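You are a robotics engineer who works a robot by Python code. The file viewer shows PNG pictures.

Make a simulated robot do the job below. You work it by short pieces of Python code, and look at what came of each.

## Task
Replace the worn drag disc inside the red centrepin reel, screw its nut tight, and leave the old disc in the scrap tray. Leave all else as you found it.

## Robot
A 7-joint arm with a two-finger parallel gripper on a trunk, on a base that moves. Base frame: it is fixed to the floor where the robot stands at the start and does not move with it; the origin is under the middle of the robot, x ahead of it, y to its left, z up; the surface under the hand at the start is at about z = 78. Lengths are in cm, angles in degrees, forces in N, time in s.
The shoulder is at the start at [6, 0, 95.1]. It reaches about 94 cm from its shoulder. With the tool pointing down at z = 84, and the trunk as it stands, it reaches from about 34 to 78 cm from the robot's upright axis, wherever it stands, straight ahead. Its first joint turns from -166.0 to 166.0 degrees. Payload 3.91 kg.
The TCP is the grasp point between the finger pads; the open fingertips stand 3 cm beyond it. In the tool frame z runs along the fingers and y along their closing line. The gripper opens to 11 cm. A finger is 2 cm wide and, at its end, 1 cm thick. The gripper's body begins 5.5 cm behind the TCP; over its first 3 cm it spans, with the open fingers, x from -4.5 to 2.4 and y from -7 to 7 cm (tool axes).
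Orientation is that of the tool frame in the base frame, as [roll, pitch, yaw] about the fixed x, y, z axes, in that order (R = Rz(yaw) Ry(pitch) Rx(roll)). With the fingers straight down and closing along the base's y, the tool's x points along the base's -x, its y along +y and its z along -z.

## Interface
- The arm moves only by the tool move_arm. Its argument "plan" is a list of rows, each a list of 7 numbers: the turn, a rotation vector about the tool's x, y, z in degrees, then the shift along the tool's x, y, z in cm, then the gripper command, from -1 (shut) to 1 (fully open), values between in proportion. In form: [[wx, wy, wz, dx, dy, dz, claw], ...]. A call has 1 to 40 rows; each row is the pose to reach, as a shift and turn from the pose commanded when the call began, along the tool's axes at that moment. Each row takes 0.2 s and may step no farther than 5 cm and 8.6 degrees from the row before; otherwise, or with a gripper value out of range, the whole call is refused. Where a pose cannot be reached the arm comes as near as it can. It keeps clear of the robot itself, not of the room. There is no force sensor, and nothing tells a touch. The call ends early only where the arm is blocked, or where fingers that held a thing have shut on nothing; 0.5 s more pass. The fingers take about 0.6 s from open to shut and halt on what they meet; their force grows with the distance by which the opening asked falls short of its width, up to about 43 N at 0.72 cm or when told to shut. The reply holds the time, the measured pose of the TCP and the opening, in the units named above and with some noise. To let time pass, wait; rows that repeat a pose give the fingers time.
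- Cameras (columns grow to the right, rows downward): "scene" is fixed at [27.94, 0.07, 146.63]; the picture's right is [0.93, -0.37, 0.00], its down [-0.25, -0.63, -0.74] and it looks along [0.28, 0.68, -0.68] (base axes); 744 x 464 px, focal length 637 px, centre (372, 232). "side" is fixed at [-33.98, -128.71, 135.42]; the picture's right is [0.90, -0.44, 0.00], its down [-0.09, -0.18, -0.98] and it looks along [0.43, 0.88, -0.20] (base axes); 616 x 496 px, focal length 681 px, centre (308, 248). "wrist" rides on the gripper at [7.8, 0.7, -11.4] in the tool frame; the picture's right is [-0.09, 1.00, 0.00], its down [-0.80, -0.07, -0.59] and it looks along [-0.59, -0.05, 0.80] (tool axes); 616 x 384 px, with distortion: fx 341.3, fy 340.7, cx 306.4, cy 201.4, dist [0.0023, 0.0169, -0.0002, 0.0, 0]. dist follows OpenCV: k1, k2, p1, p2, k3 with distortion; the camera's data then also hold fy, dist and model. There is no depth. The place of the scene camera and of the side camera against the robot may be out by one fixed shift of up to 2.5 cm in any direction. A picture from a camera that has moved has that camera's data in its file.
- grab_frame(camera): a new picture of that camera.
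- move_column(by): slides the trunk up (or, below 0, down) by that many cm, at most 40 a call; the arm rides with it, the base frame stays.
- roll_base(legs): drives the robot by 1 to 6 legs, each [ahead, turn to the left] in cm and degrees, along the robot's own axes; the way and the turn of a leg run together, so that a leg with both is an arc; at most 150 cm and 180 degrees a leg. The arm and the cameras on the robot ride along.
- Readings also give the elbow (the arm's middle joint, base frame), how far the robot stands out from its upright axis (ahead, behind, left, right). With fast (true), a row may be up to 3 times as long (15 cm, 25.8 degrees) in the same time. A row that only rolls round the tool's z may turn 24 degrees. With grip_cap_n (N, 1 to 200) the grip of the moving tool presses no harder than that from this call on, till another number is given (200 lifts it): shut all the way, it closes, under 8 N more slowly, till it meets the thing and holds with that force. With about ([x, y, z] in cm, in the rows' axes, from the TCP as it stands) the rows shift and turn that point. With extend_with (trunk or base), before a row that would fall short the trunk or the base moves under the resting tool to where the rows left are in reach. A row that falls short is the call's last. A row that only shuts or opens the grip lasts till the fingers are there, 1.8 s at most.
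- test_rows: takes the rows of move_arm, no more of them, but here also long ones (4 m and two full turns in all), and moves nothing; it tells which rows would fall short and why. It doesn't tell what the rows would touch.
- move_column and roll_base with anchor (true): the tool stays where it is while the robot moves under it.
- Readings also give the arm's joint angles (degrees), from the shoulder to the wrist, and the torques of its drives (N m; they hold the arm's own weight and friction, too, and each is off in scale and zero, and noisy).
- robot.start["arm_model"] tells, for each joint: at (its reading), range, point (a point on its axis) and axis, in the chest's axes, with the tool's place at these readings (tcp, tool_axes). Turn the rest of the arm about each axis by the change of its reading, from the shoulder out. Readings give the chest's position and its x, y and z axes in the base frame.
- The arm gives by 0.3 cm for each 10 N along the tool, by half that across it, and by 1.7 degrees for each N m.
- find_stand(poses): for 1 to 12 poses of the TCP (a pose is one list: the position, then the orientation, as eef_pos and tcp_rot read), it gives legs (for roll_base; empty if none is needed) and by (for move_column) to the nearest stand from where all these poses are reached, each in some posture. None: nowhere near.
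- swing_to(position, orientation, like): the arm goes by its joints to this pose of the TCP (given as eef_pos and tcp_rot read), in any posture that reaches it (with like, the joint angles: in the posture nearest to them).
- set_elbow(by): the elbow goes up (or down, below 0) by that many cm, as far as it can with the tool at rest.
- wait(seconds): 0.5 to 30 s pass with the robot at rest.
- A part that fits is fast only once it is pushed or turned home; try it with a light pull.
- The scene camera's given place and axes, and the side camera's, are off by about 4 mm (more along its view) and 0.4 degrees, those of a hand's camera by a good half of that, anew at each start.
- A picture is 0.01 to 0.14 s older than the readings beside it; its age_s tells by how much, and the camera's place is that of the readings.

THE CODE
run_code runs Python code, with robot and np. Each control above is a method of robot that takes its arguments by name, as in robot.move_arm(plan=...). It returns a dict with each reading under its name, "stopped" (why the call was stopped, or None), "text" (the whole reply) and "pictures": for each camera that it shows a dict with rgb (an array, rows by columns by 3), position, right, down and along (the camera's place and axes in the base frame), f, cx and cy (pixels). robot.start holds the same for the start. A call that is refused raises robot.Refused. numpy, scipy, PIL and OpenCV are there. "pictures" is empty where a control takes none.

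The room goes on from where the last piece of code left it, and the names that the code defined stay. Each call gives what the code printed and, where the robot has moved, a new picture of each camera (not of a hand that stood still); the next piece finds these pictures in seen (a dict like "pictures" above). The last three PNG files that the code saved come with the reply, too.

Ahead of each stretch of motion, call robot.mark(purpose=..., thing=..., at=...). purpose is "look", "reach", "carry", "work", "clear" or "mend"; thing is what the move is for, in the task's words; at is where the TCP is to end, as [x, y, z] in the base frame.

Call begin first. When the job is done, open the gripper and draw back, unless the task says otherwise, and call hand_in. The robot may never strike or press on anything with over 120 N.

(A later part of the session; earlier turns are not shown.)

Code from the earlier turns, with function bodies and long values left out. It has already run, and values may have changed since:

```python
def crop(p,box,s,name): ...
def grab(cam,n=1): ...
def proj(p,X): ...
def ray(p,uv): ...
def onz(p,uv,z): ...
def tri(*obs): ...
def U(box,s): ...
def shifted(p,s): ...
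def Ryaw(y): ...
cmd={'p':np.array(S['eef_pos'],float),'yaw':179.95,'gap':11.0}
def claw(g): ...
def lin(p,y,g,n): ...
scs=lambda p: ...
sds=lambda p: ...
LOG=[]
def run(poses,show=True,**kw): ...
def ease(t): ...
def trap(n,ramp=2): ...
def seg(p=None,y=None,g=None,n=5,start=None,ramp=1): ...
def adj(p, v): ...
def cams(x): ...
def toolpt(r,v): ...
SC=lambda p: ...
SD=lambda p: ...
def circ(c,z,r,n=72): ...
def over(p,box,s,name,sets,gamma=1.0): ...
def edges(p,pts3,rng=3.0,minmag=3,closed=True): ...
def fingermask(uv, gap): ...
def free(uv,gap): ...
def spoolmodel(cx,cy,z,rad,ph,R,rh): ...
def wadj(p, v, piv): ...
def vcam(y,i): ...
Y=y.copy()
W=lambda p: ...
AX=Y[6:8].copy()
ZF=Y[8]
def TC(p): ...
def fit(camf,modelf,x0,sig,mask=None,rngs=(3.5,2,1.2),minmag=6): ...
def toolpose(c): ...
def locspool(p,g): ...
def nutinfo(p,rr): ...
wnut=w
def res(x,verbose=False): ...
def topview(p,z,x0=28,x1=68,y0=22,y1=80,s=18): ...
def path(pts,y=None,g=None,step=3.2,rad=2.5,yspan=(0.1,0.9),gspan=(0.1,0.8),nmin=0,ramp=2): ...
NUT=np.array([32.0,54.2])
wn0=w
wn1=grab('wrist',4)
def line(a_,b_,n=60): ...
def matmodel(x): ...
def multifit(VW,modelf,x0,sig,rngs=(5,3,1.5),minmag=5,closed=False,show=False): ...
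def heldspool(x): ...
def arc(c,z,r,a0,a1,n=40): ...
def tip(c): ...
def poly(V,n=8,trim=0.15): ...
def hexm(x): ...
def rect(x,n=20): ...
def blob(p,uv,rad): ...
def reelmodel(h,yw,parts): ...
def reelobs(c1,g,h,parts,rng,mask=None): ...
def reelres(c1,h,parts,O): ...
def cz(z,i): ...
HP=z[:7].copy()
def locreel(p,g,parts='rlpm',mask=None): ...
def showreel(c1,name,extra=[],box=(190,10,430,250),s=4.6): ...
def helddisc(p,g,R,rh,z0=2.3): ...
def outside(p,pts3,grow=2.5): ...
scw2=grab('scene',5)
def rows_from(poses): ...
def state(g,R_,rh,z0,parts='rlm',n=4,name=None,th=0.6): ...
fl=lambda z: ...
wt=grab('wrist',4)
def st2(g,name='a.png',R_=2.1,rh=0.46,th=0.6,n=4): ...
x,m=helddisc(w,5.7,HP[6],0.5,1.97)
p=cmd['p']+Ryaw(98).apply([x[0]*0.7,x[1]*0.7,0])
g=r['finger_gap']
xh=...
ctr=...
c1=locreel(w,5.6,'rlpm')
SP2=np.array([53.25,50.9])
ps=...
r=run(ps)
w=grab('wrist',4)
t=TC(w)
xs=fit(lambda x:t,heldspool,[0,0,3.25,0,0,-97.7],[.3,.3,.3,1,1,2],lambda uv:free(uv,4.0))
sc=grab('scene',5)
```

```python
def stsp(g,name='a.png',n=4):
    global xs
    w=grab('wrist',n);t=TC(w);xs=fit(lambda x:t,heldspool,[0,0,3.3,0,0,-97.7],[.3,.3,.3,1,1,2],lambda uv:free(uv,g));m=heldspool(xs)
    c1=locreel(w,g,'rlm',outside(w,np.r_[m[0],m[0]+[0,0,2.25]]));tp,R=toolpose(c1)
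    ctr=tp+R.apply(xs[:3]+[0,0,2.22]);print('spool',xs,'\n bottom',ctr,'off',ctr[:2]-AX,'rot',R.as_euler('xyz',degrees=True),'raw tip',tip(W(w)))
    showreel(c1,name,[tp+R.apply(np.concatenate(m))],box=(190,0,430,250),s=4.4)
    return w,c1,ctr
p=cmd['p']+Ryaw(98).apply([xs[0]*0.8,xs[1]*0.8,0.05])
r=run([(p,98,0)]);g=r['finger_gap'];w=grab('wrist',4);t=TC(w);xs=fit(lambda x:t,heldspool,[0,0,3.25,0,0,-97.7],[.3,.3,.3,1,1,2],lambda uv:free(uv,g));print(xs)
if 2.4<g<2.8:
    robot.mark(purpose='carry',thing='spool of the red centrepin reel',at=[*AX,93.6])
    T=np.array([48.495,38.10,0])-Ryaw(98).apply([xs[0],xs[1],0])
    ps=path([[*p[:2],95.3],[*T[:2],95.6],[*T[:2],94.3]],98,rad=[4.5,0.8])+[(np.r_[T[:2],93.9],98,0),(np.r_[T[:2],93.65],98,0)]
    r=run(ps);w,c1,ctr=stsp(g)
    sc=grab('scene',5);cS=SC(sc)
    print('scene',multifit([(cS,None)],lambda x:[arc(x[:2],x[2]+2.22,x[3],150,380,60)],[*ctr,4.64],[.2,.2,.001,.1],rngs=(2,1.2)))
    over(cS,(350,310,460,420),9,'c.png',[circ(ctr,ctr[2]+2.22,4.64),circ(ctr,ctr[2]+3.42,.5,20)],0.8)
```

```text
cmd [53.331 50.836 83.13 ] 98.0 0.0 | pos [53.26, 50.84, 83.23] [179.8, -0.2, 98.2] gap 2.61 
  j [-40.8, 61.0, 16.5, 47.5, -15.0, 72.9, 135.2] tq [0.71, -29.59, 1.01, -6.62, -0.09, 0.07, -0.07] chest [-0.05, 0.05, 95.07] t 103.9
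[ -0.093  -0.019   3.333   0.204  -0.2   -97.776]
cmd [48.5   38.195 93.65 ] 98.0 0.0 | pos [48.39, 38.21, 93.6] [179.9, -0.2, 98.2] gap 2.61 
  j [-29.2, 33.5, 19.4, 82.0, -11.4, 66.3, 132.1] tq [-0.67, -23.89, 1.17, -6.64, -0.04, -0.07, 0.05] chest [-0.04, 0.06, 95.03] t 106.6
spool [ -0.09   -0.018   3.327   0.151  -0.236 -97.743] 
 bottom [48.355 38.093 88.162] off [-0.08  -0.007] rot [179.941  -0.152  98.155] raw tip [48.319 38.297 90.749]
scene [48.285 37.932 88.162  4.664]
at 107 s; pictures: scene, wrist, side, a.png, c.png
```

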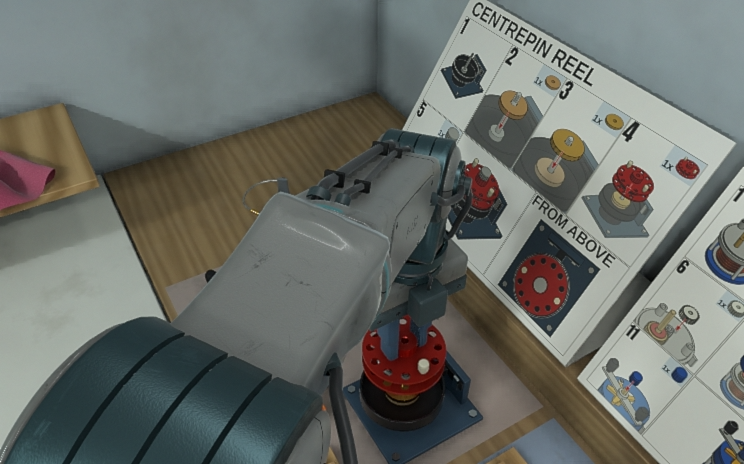

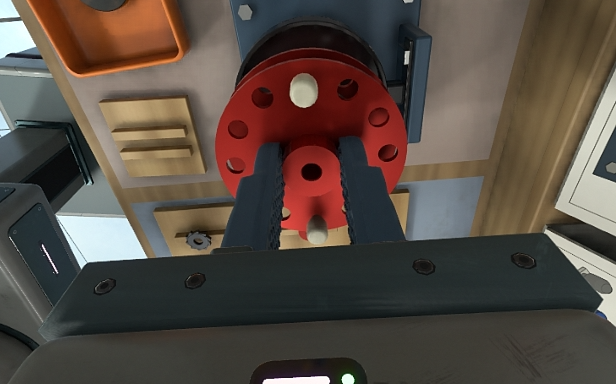

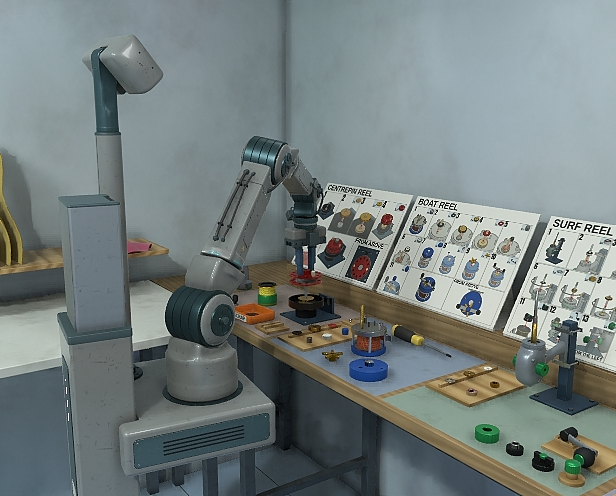

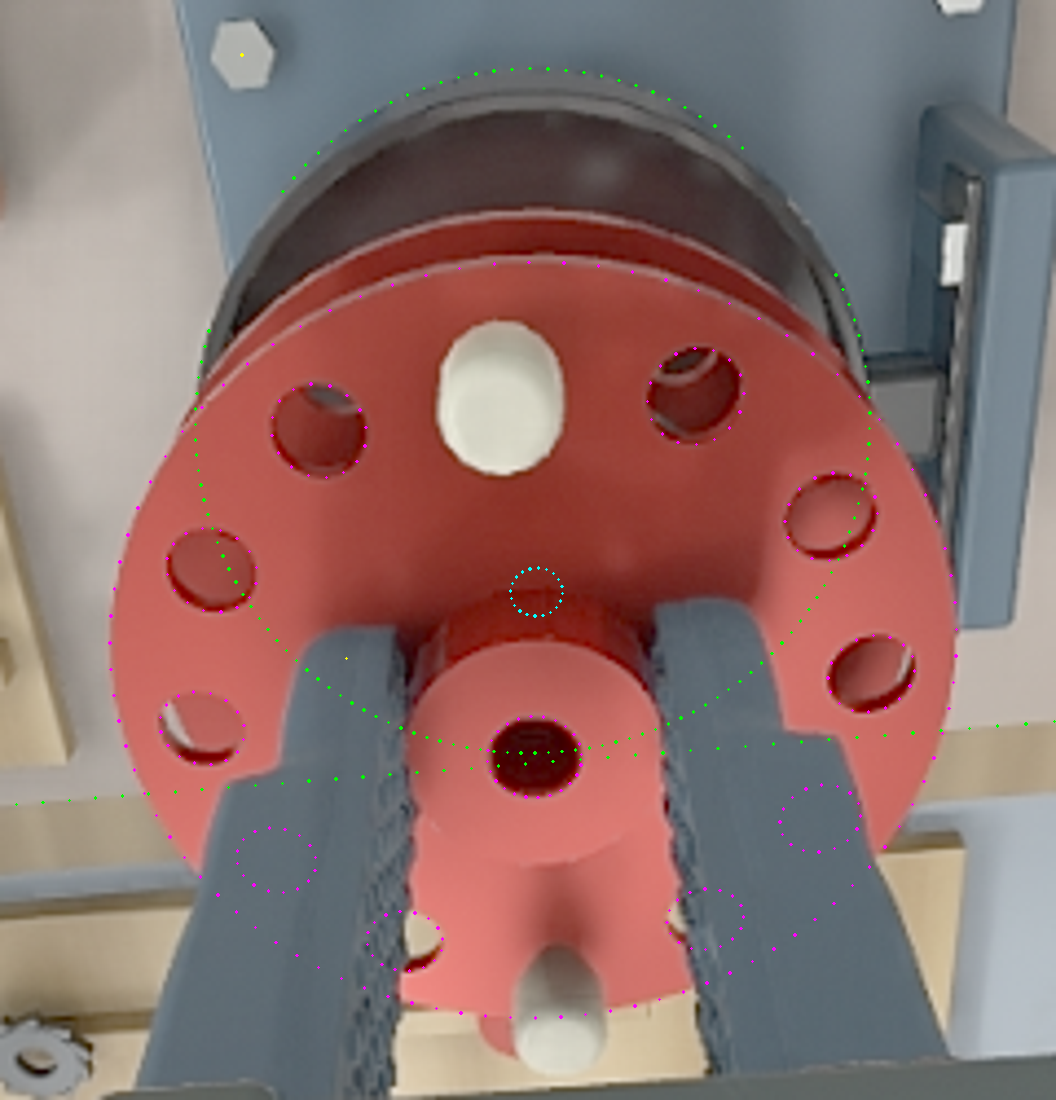

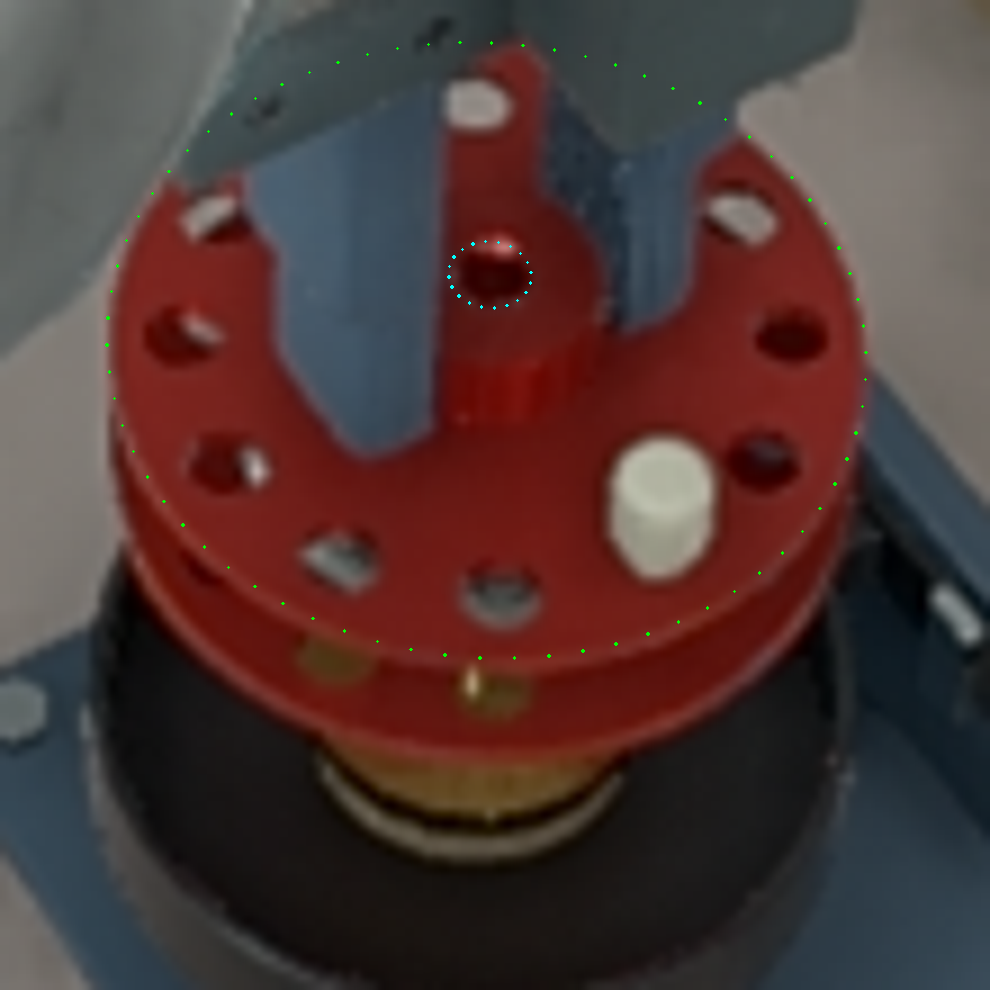

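```python
robot.mark(purpose='carry',thing='spool of the red centrepin reel',at=[*AX,88.85])
p=cmd['p']+[0.045,0,0]
r=run([(p+[0,0,-0.25],98,0),(p+[0,0,-0.5],98,0),(p+[0,0,-0.8],98,0),(p+[0,0,-1.05],98,0)]);w,c1,ctr=stsp(g)
if not r['stopped'] and ctr[2]<87.25:
    off=np.clip(AX-ctr[:2],-.08,.08)*0.4
    r=run(seg(np.r_[cmd['p'][:2]+off,88.72],n=10,ramp=2));w,c1,ctr=stsp(g,'b.png')
```

```text
cmd [48.545 38.195 92.6  ] 98.0 0.0 | pos [48.36, 38.29, 92.66] [179.9, -0.3, 98.1] gap 2.61 
  j [-29.4, 34.2, 19.1, 82.6, -11.6, 65.0, 132.2] tq [-0.26, -23.62, 1.14, -7.16, -0.02, -0.02, -0.05] chest [-0.04, 0.05, 95.03] t 107.9
spool [ -0.091  -0.018   3.331   0.143  -0.219 -97.733] 
 bottom [48.438 38.138 87.06 ] off [0.004 0.037] rot [179.941  -0.13   98.118] raw tip [48.401 38.166 89.67 ]
cmd [48.544 38.18  88.72 ] 98.0 0.0 | pos [48.47, 38.17, 89.03] [179.9, -0.2, 98.1] gap 2.61 
  j [-28.8, 36.7, 19.8, 85.1, -13.4, 60.3, 133.5] tq [2.15, -21.72, 0.98, -6.23, -0.37, -0.43, -0.05] chest [-0.08, 0.03, 95.06] t 110.0
spool [ -0.087  -0.019   3.32    0.072  -0.211 -97.713] 
 bottom [48.469 38.122 83.291] off [0.035 0.021] rot [179.941  -0.1    98.136] raw tip [48.427 38.325 85.78 ]
at 110 s; pictures: scene, wrist, side, a.png, b.png
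```

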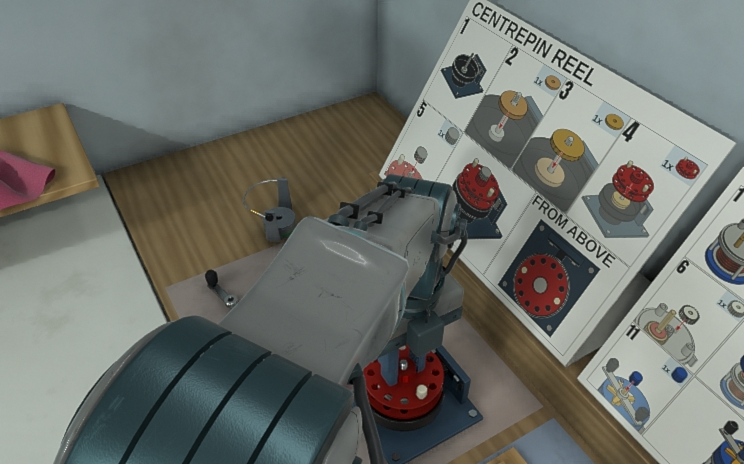

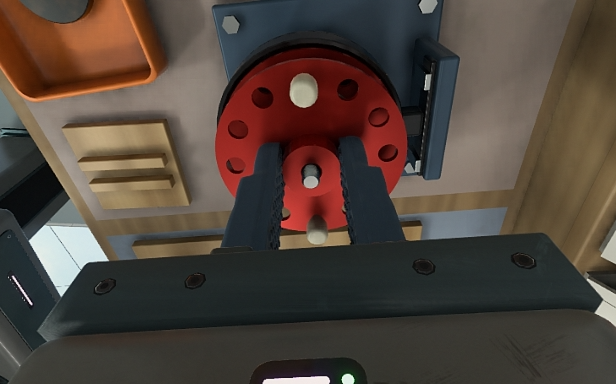

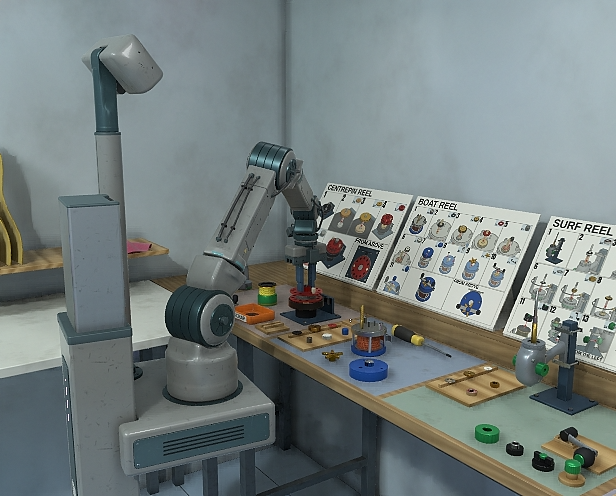

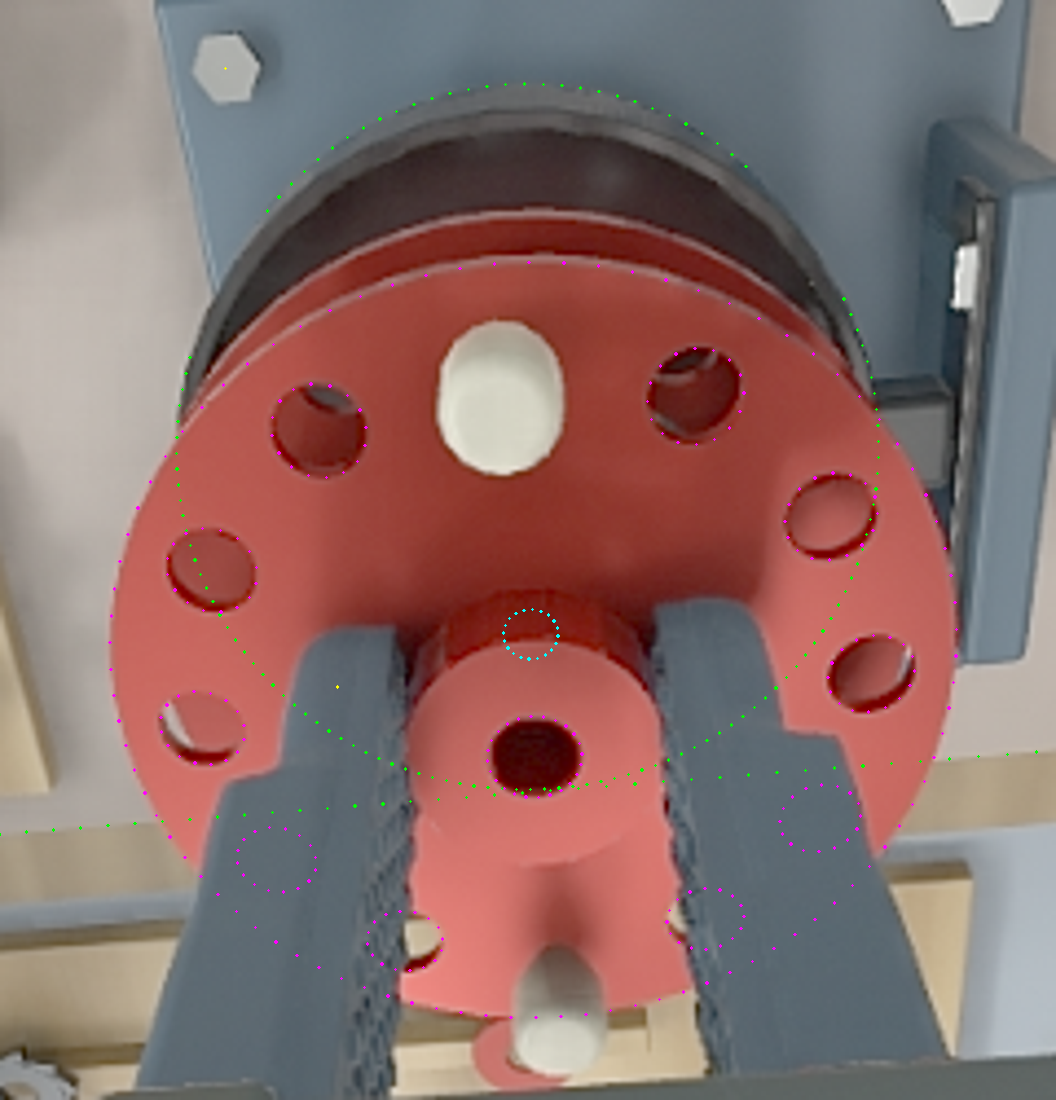

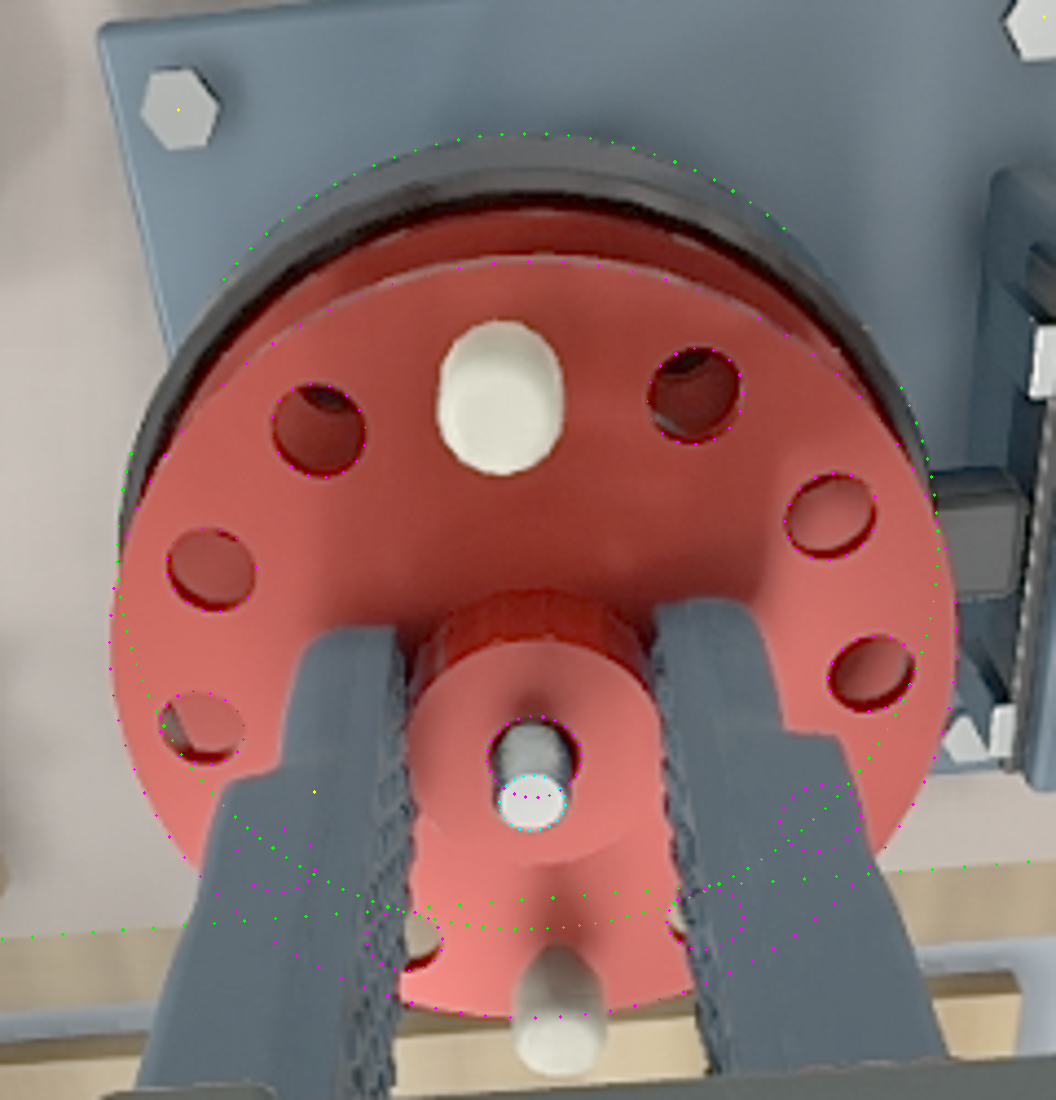

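```python
robot.mark(purpose='clear',thing='spool of the red centrepin reel',at=[*AX,88.9])
r=run([(cmd['p']+[-0.03,0,0.2],98,3.8)]);w=grab('wrist',4);c1=locreel(w,3.8,'lpm')
xsp=fit(lambda x:c1,lambda x:spoolmodel(x[0],x[1],x[2],Y[9],x[3],Y[11],Y[12]),[*AX,ZF,Y[10]],[.2,.2,.2,2],lambda uv:free(uv,3.8));print('spool',xsp,'was',Y[[6,7,8,10]])
robot.mark(purpose='reach',thing='nut of the red centrepin reel',at=[*NUT,80.92])
ps=path([[*cmd['p'][:2],94.0],[40,46.5,93],[*NUT,88],[*NUT,82.6]],188,3.8,rad=[1.6,4,3.0],yspan=(0.15,0.92))
r=run(ps);w=grab('wrist',5);t=TC(w)
xn=fit(lambda x:t,lambda x:[circ(x[:2],x[2],1.2,48)],[0.0,0,3.75],[.3,.3,.15],lambda uv:free(uv,3.8));print(xn,toolpose(W(w))[0])
over(t,(250,105,370,215),8,'a.png',[circ(xn[:2],xn[2],1.2,48),circ(xn[:2],xn[2]+1.2,1.2,48)],0.8)
```

```text
cmd [48.514 38.18  88.92 ] 98.0 3.8 | pos [48.5, 38.18, 89.03] [179.9, -0.3, 98.1] gap 3.8 
  j [-28.8, 36.7, 19.8, 85.2, -13.3, 60.3, 133.4] tq [-0.42, -23.51, 1.71, -5.75, 0.01, -0.05, -0.03] chest [-0.04, 0.05, 95.05] t 110.7
spool [48.478 38.116 85.522  0.497] was [48.434 38.101 85.518  0.539]
cmd [32.  54.2 82.6] 188.0 3.8 | pos [31.86, 54.22, 82.52] [-179.9, 0.0, -171.9] gap 3.8 
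  j [-41.9, 49.8, 38.0, 80.6, -32.7, 60.8, 77.8] tq [0.16, -25.54, 2.99, -5.59, 0.08, 0.01, 0.03] chest [-0.08, 0.01, 95.26] t 113.9
[-0.203 -0.086  3.931] [31.794 54.209 82.567]
at 114 s; pictures: scene, wrist, side, a.png
```

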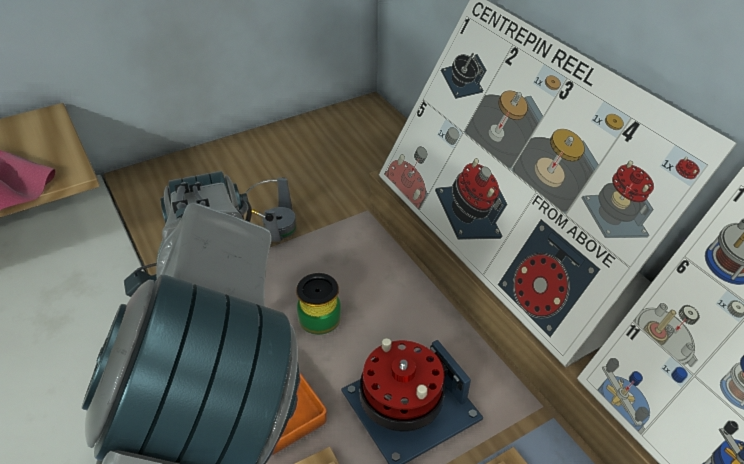

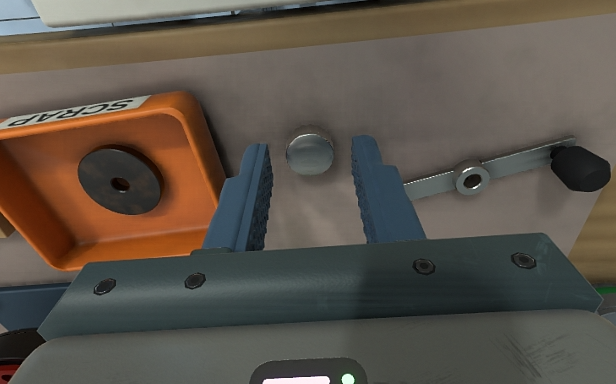

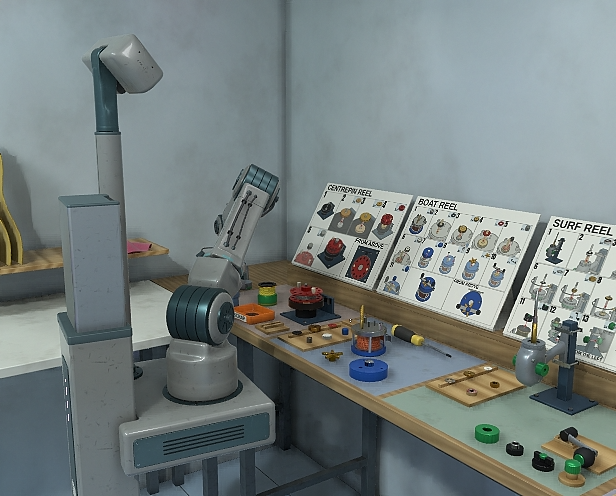

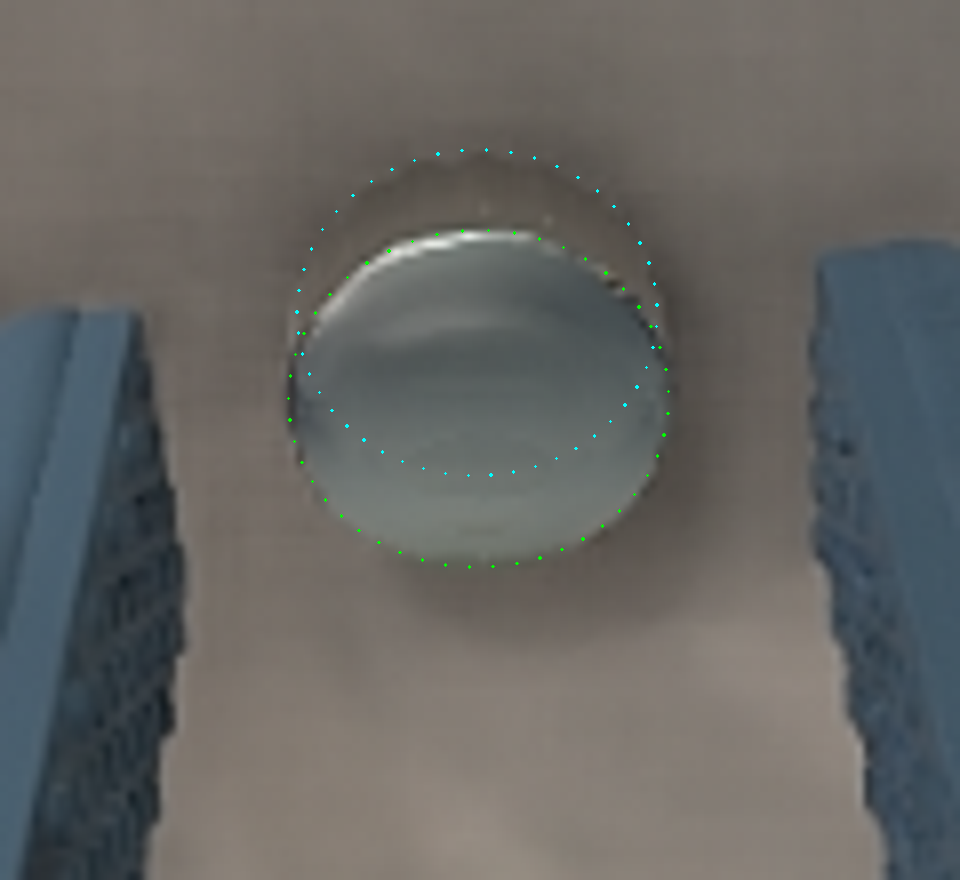

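```python
wn2=w
xnw=multifit([(W(wn2),3.8),(W(wn1),3.6),(W(wt),5.2)],lambda x:[circ(x[:2],x[2],x[3],48)],[31.9,54.15,78.8,1.19],[.3,.3,.3,.05],rngs=(3,1.5,1.0),closed=True,show=True);print(xnw)
tp,R=toolpose(W(wn2));zt=0.5*(xnw[2]+78.82)
xn=fit(lambda x:t,lambda x:[circ(x[:2],x[2],x[3],48)],[0.0,0,82.54-zt,1.19],[.3,.3,.001,.05],lambda uv:free(uv,3.8));print(xn)
p=cmd['p']+Ryaw(188).apply([xn[0]*0.8,xn[1]*0.8,xn[2]-2.08])
r=run(seg(p,188,3.3,3));w=grab('wrist',5);t=TC(w)
xn2=fit(lambda x:t,lambda x:[circ(x[:2],x[2],x[3],48)],[0.0,0,2.08,1.19],[.3,.3,.001,.05],lambda uv:free(uv,3.3));print(xn2)
over(t,(250,105,370,215),8,'a.png',[circ(xn2[:2],xn2[2],xn2[3],48),circ(xn2[:2],xn2[2]+1.2,1.2,48)],0.8)
for w_ in (wnut,wn0):
    t_=TC(w_);print('earlier grip',fit(lambda x:t_,lambda x:[circ(x[:2],x[2],x[3],48)],[0.0,0,2.03,1.19],[.3,.3,.001,.05],lambda uv:free(uv,2.25)))
```

```text
n 126 rms 0.7106822869854069 sd [0.006 0.005 0.011 0.003]
[31.758 54.138 79.08   1.157]
[-0.014 -0.076  3.59   1.167]
cmd [32.02  54.141 81.09 ] 188.0 3.3 | pos [32.06, 54.33, 81.13] [-179.9, 0.0, -171.9] gap 3.39 
  j [-42.1, 51.0, 37.2, 80.9, -33.2, 59.3, 78.0] tq [-0.27, -25.99, 3.26, -5.63, -0.04, 0.0, -0.02] chest [-0.08, 0.01, 95.26] t 114.8
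[ 0.181 -0.016  2.08   1.163]
earlier grip [ 0.008 -0.007  2.03   1.2  ]
earlier grip [ 0.015 -0.004  2.03   1.184]
at 115 s; pictures: scene, wrist, side, a.png
```

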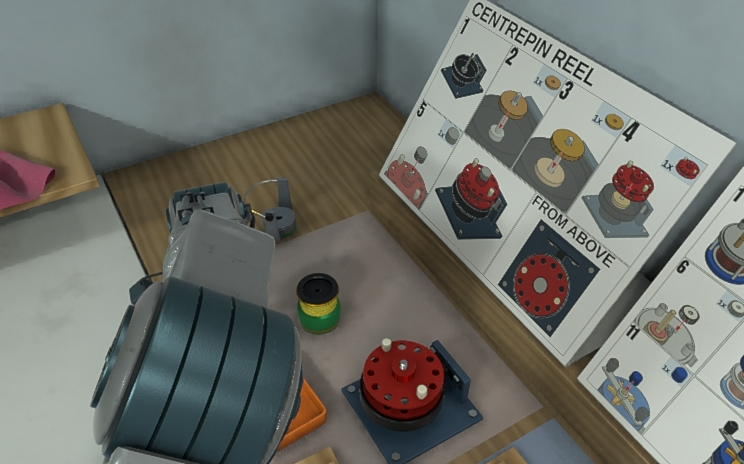

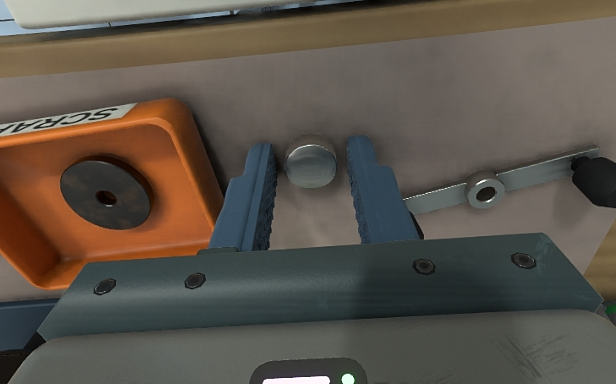

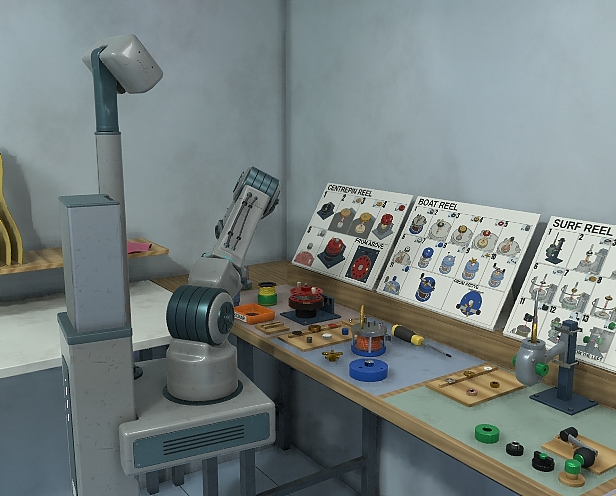

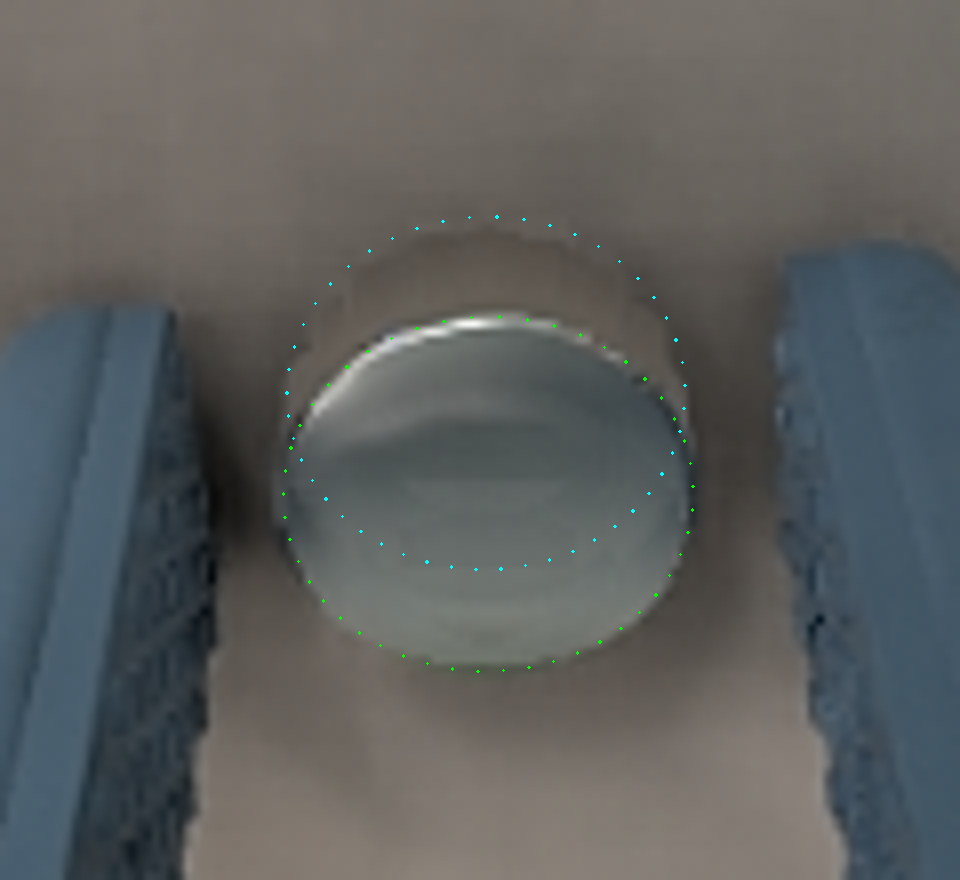

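```python
p=cmd['p']+[0,0,-0.28]
r=run([(p,188,3.0),(p,188,0)]);g=r['finger_gap'];w=grab('wrist',5);t=TC(w)
xn3=fit(lambda x:t,lambda x:[circ(x[:2],x[2],x[3],48)],[0.0,0,2.08,1.19],[.3,.3,.001,.05],lambda uv:free(uv,g));print(xn3)
def stnut(g,name='a.png',zt=2.08):
    w=grab('wrist',4);t=TC(w)
    xn=fit(lambda x:t,lambda x:[circ(x[:2],x[2],x[3],48)],[0.0,0,zt,1.2],[.3,.3,.001,.05],lambda uv:free(uv,g))
    c0=W(w);piv=toolpose(c0)[0]
    x=fit(lambda x:wadj(c0,x[:6],piv),lambda x:spoolmodel(*xsp[:3],Y[9],x[6],Y[11],Y[12]),np.r_[np.zeros(6),xsp[3]],[.2,.2,.2,.1,.1,.1,2],lambda uv:free(uv,g))
    c1=wadj(c0,x[:6],piv);tp,R=toolpose(c1);ctr=tp+R.apply(xn[:3])
    c2=locreel(w,g,'lm');tp2,R2=toolpose(c2)
    print('nut in tool',xn,'top',ctr,'off',ctr[:2]-AX,'| by base',tp2+R2.apply(xn[:3]),'spool phase',round(x[6],1))
    if name: over(c1,(200,30,420,250),4.6,name,[np.concatenate(spoolmodel(*xsp[:3],Y[9],x[6],Y[11],Y[12])),circ(ctr,ctr[2],1.2,36),circ(AX,87.9,1.2,36)],0.7)
    return w,c1,ctr
if 2.1<g<2.45:
    robot.mark(purpose='carry',thing='nut of the red centrepin reel',at=[*AX,91.1])
    YW=270
    T=np.array([48.51,38.08,0])-Ryaw(YW).apply([xn3[0],xn3[1],0])
    ps=path([[*p[:2],88],[40,46.5,93],[*T[:2],93.8],[*T[:2],91.8]],YW,rad=[3.5,4,1.2])+[(np.r_[T[:2],91.4],YW,0),(np.r_[T[:2],91.15],YW,0)]
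    r=run(ps);w,c1,ctr=stnut(g)
    sd=grab('side',5);over(SD(sd),(285,260,330,305),20,'b.png',[circ(ctr,ctr[2],1.2,36),circ(ctr,ctr[2]-1.15,1.2,36),circ(AX,86.72,1.35,36)],0.7)
```

```text
cmd [32.02  54.141 80.81 ] 188.0 0.0 | pos [31.97, 54.32, 80.86] [180.0, 0.0, -171.9] gap 2.27 
  j [-42.2, 51.1, 37.1, 80.8, -33.2, 59.2, 78.0] tq [0.4, -23.26, 2.67, -4.86, 0.05, 0.17, -0.04] chest [-0.1, -0.01, 95.27] t 115.5
[0.111 0.001 2.08  1.18 ]
cmd [48.511 38.191 91.15 ] 270.0 0.0 | pos [48.39, 38.33, 91.18] [-179.9, 0.1, -89.9] gap 2.27 
  j [-7.0, 47.4, 59.3, 83.5, -41.6, 72.7, -19.5] tq [-0.33, -22.46, 4.29, -5.66, -0.01, -0.05, 0.03] chest [0.07, -0.06, 95.15] t 118.9
nut in tool [ 0.092 -0.016  2.08   1.193] top [48.487 38.144 89.04 ] off [0.052 0.044] | by base [48.471 38.143 89.032] spool phase 0.4
at 119 s; pictures: scene, wrist, side, a.png, b.png
```

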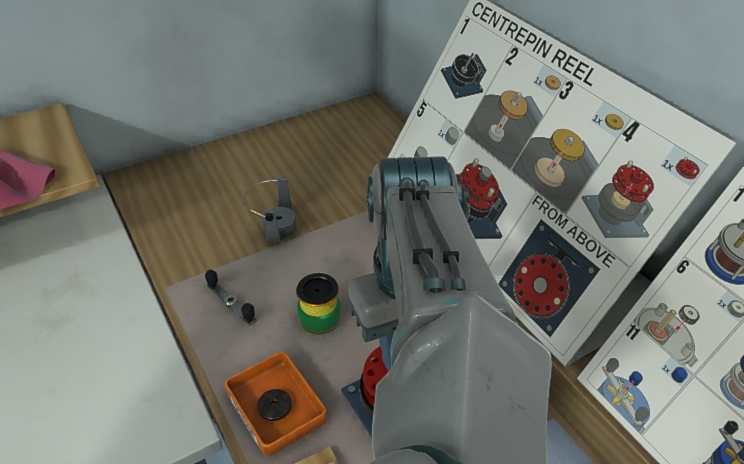

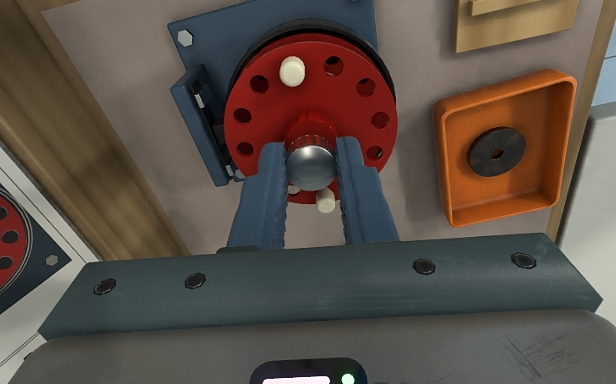

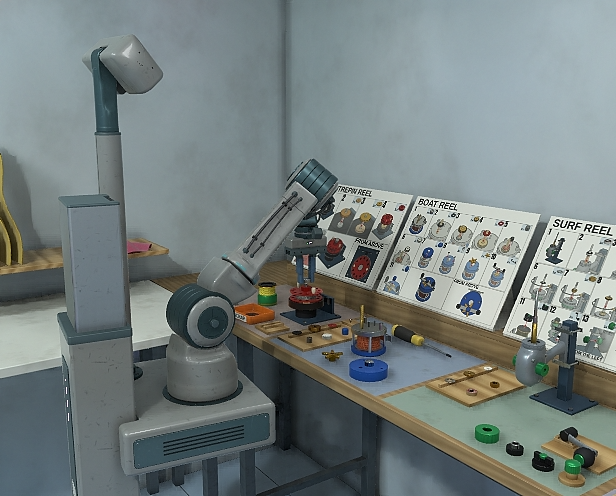

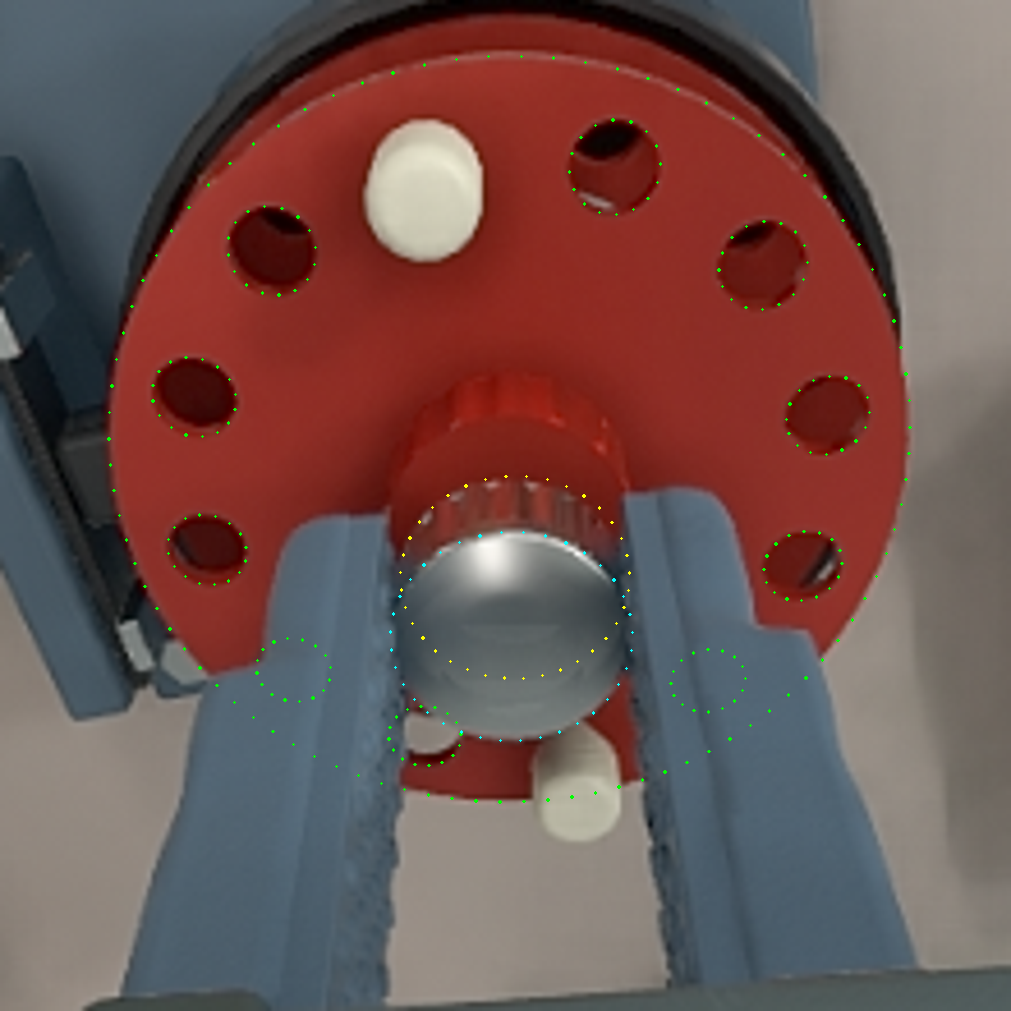

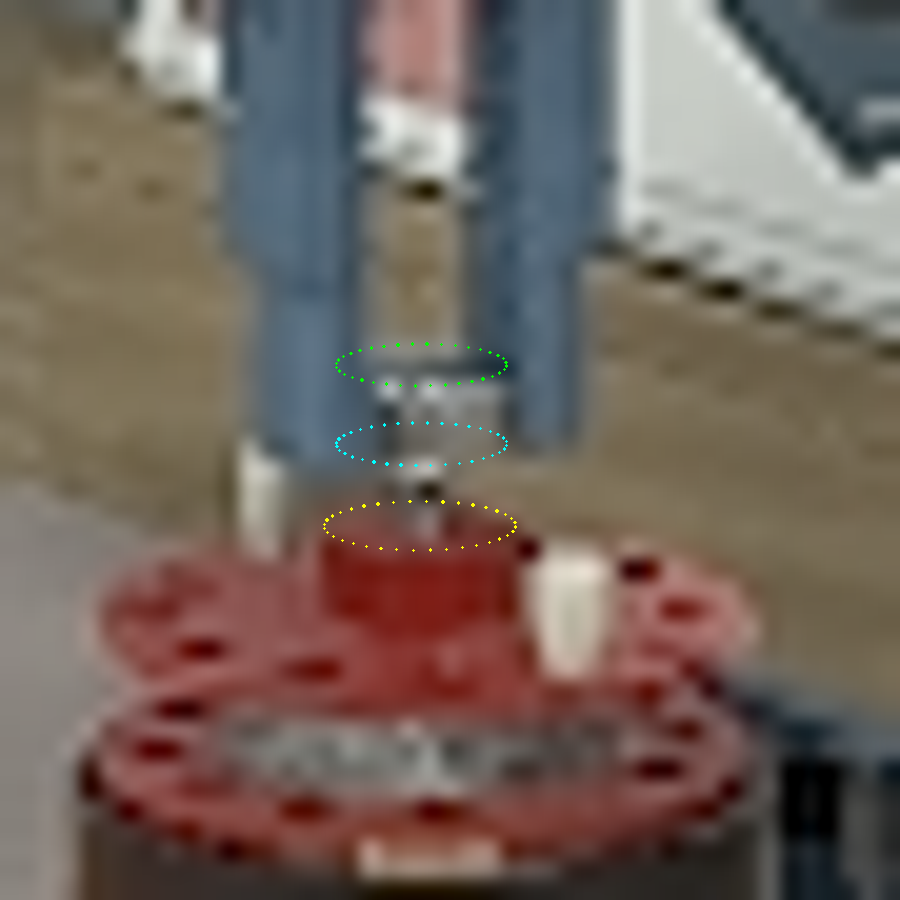

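```python
robot.mark(purpose='carry',thing='nut of the red centrepin reel',at=[*AX,90.25])
p=np.r_[cmd['p'][:2]+[-0.025,-0.04],90.17]
r=run([(np.r_[p[:2],z_],YW,0) for z_ in(90.95,90.7,90.42,90.17)]);w,c1,ctr=stnut(g)
```

```text
cmd [48.486 38.151 90.17 ] 270.0 0.0 | pos [48.42, 38.16, 90.4] [-179.9, 0.1, -90.0] gap 2.27 
  j [-7.1, 47.8, 58.8, 84.2, -42.0, 71.7, -19.2] tq [-0.35, -20.46, 3.64, -4.01, 0.04, -0.18, 0.03] chest [0.04, -0.09, 95.16] t 120.0
nut in tool [ 0.096 -0.02   2.08   1.196] top [48.437 38.098 88.229] off [ 0.003 -0.003] | by base [48.428 38.115 88.144] spool phase 0.4
at 120 s; pictures: scene, wrist, side, a.png
```

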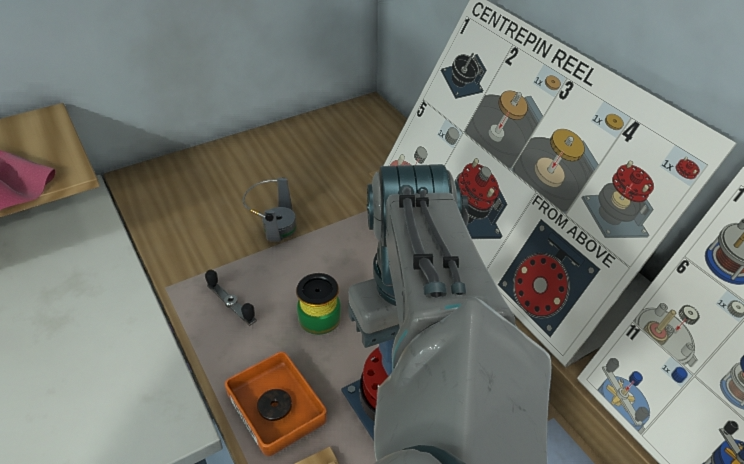

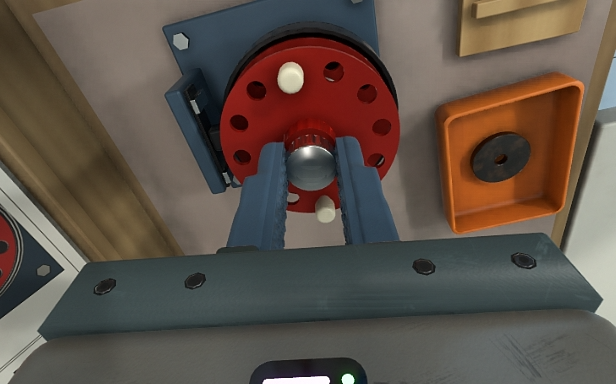

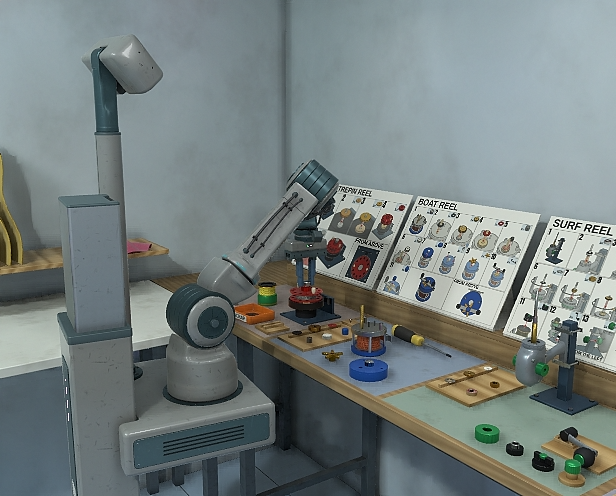

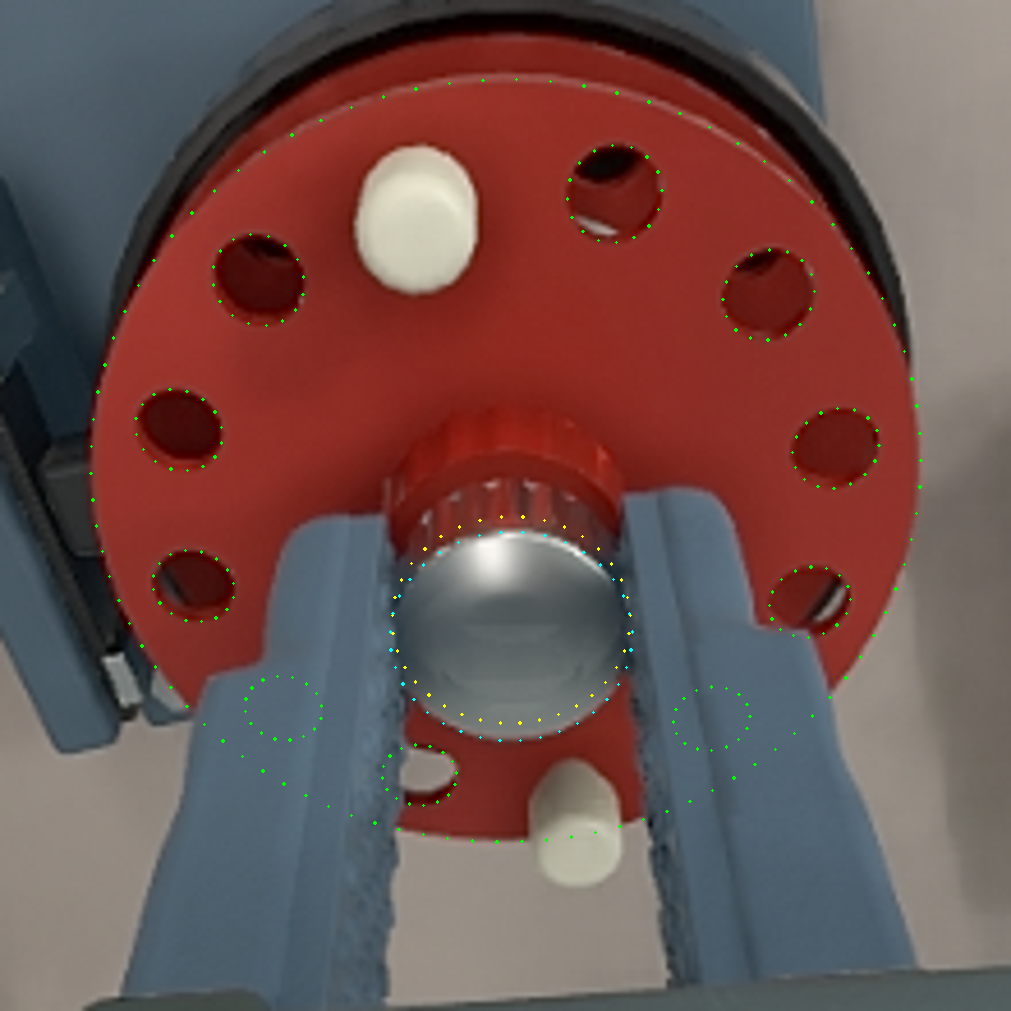

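```python
def turn(y,n,e=(0,0,0),ramp=1,**kw):
    e=np.array(e,float);y0=cmd['yaw']
    rows=[[0,0,float(-(y-y0)*t_),0,0,0,claw(cmd['gap'])] for t_ in trap(n,ramp)]
    r=robot.move_arm(plan=rows,about=list(map(float,e)),**kw) if e.any() else robot.move_arm(plan=rows,**kw)
    cmd.update(p=cmd['p']+Ryaw(y0).apply(e)-Ryaw(y).apply(e),yaw=float(y))
    LOG.append({**{k:v for k,v in r.items() if k!='pictures'},'cmd':dict(cmd)})
    print('cmd',cmd['p'],round(cmd['yaw'],1),'| pos',r['eef_pos'],r['tcp_rot'],'gap',r['finger_gap'],'\n  j',r['joint angles'],'tq',r['joint torques'],'t',r['clock'])
    if r['stopped']: print('STOPPED',r['text'])
    return r
robot.mark(purpose='work',thing='nut of the red centrepin reel',at=[*AX,90.25])
r=turn(72,11,[0.06,-0.01,0],ramp=1);w,c1,ctr=stnut(g)
if not r['stopped']:
    r=run([(cmd['p']+[0,0,0.5],72,0)]);w,c1,ctr=stnut(g,'b.png')
```

```text
cmd [48.487 38.03  90.17 ] 72.0 | pos [48.47, 38.07, 90.34] [179.9, 0.0, 71.8] gap 2.27 
  j [-31.4, 35.0, 15.8, 84.6, -10.3, 61.8, 157.6] tq [-2.12, -21.61, 1.84, -5.85, 0.7, 0.21, 0.01] t 122.7
nut in tool [ 0.111 -0.016  2.08   1.203] top [48.449 38.115 88.191] off [0.015 0.014] | by base [48.44  38.114 88.171] spool phase 0.4
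cmd [48.487 38.03  90.67 ] 72.0 0.0 | pos [48.47, 38.07, 90.34] [-180.0, 0.1, 71.8] gap 2.27 
  j [-31.4, 35.0, 15.8, 84.6, -10.2, 61.9, 157.5] tq [-0.67, -29.83, 1.86, -8.3, 0.34, -0.12, -0.13] chest [0.11, -0.04, 95.11] t 123.1
nut in tool [ 0.109 -0.02   2.08   1.201] top [48.448 38.115 88.199] off [0.014 0.015] | by base [48.434 38.11  88.17 ] spool phase 0.4
at 123 s; pictures: scene, wrist, side, a.png, b.png
```

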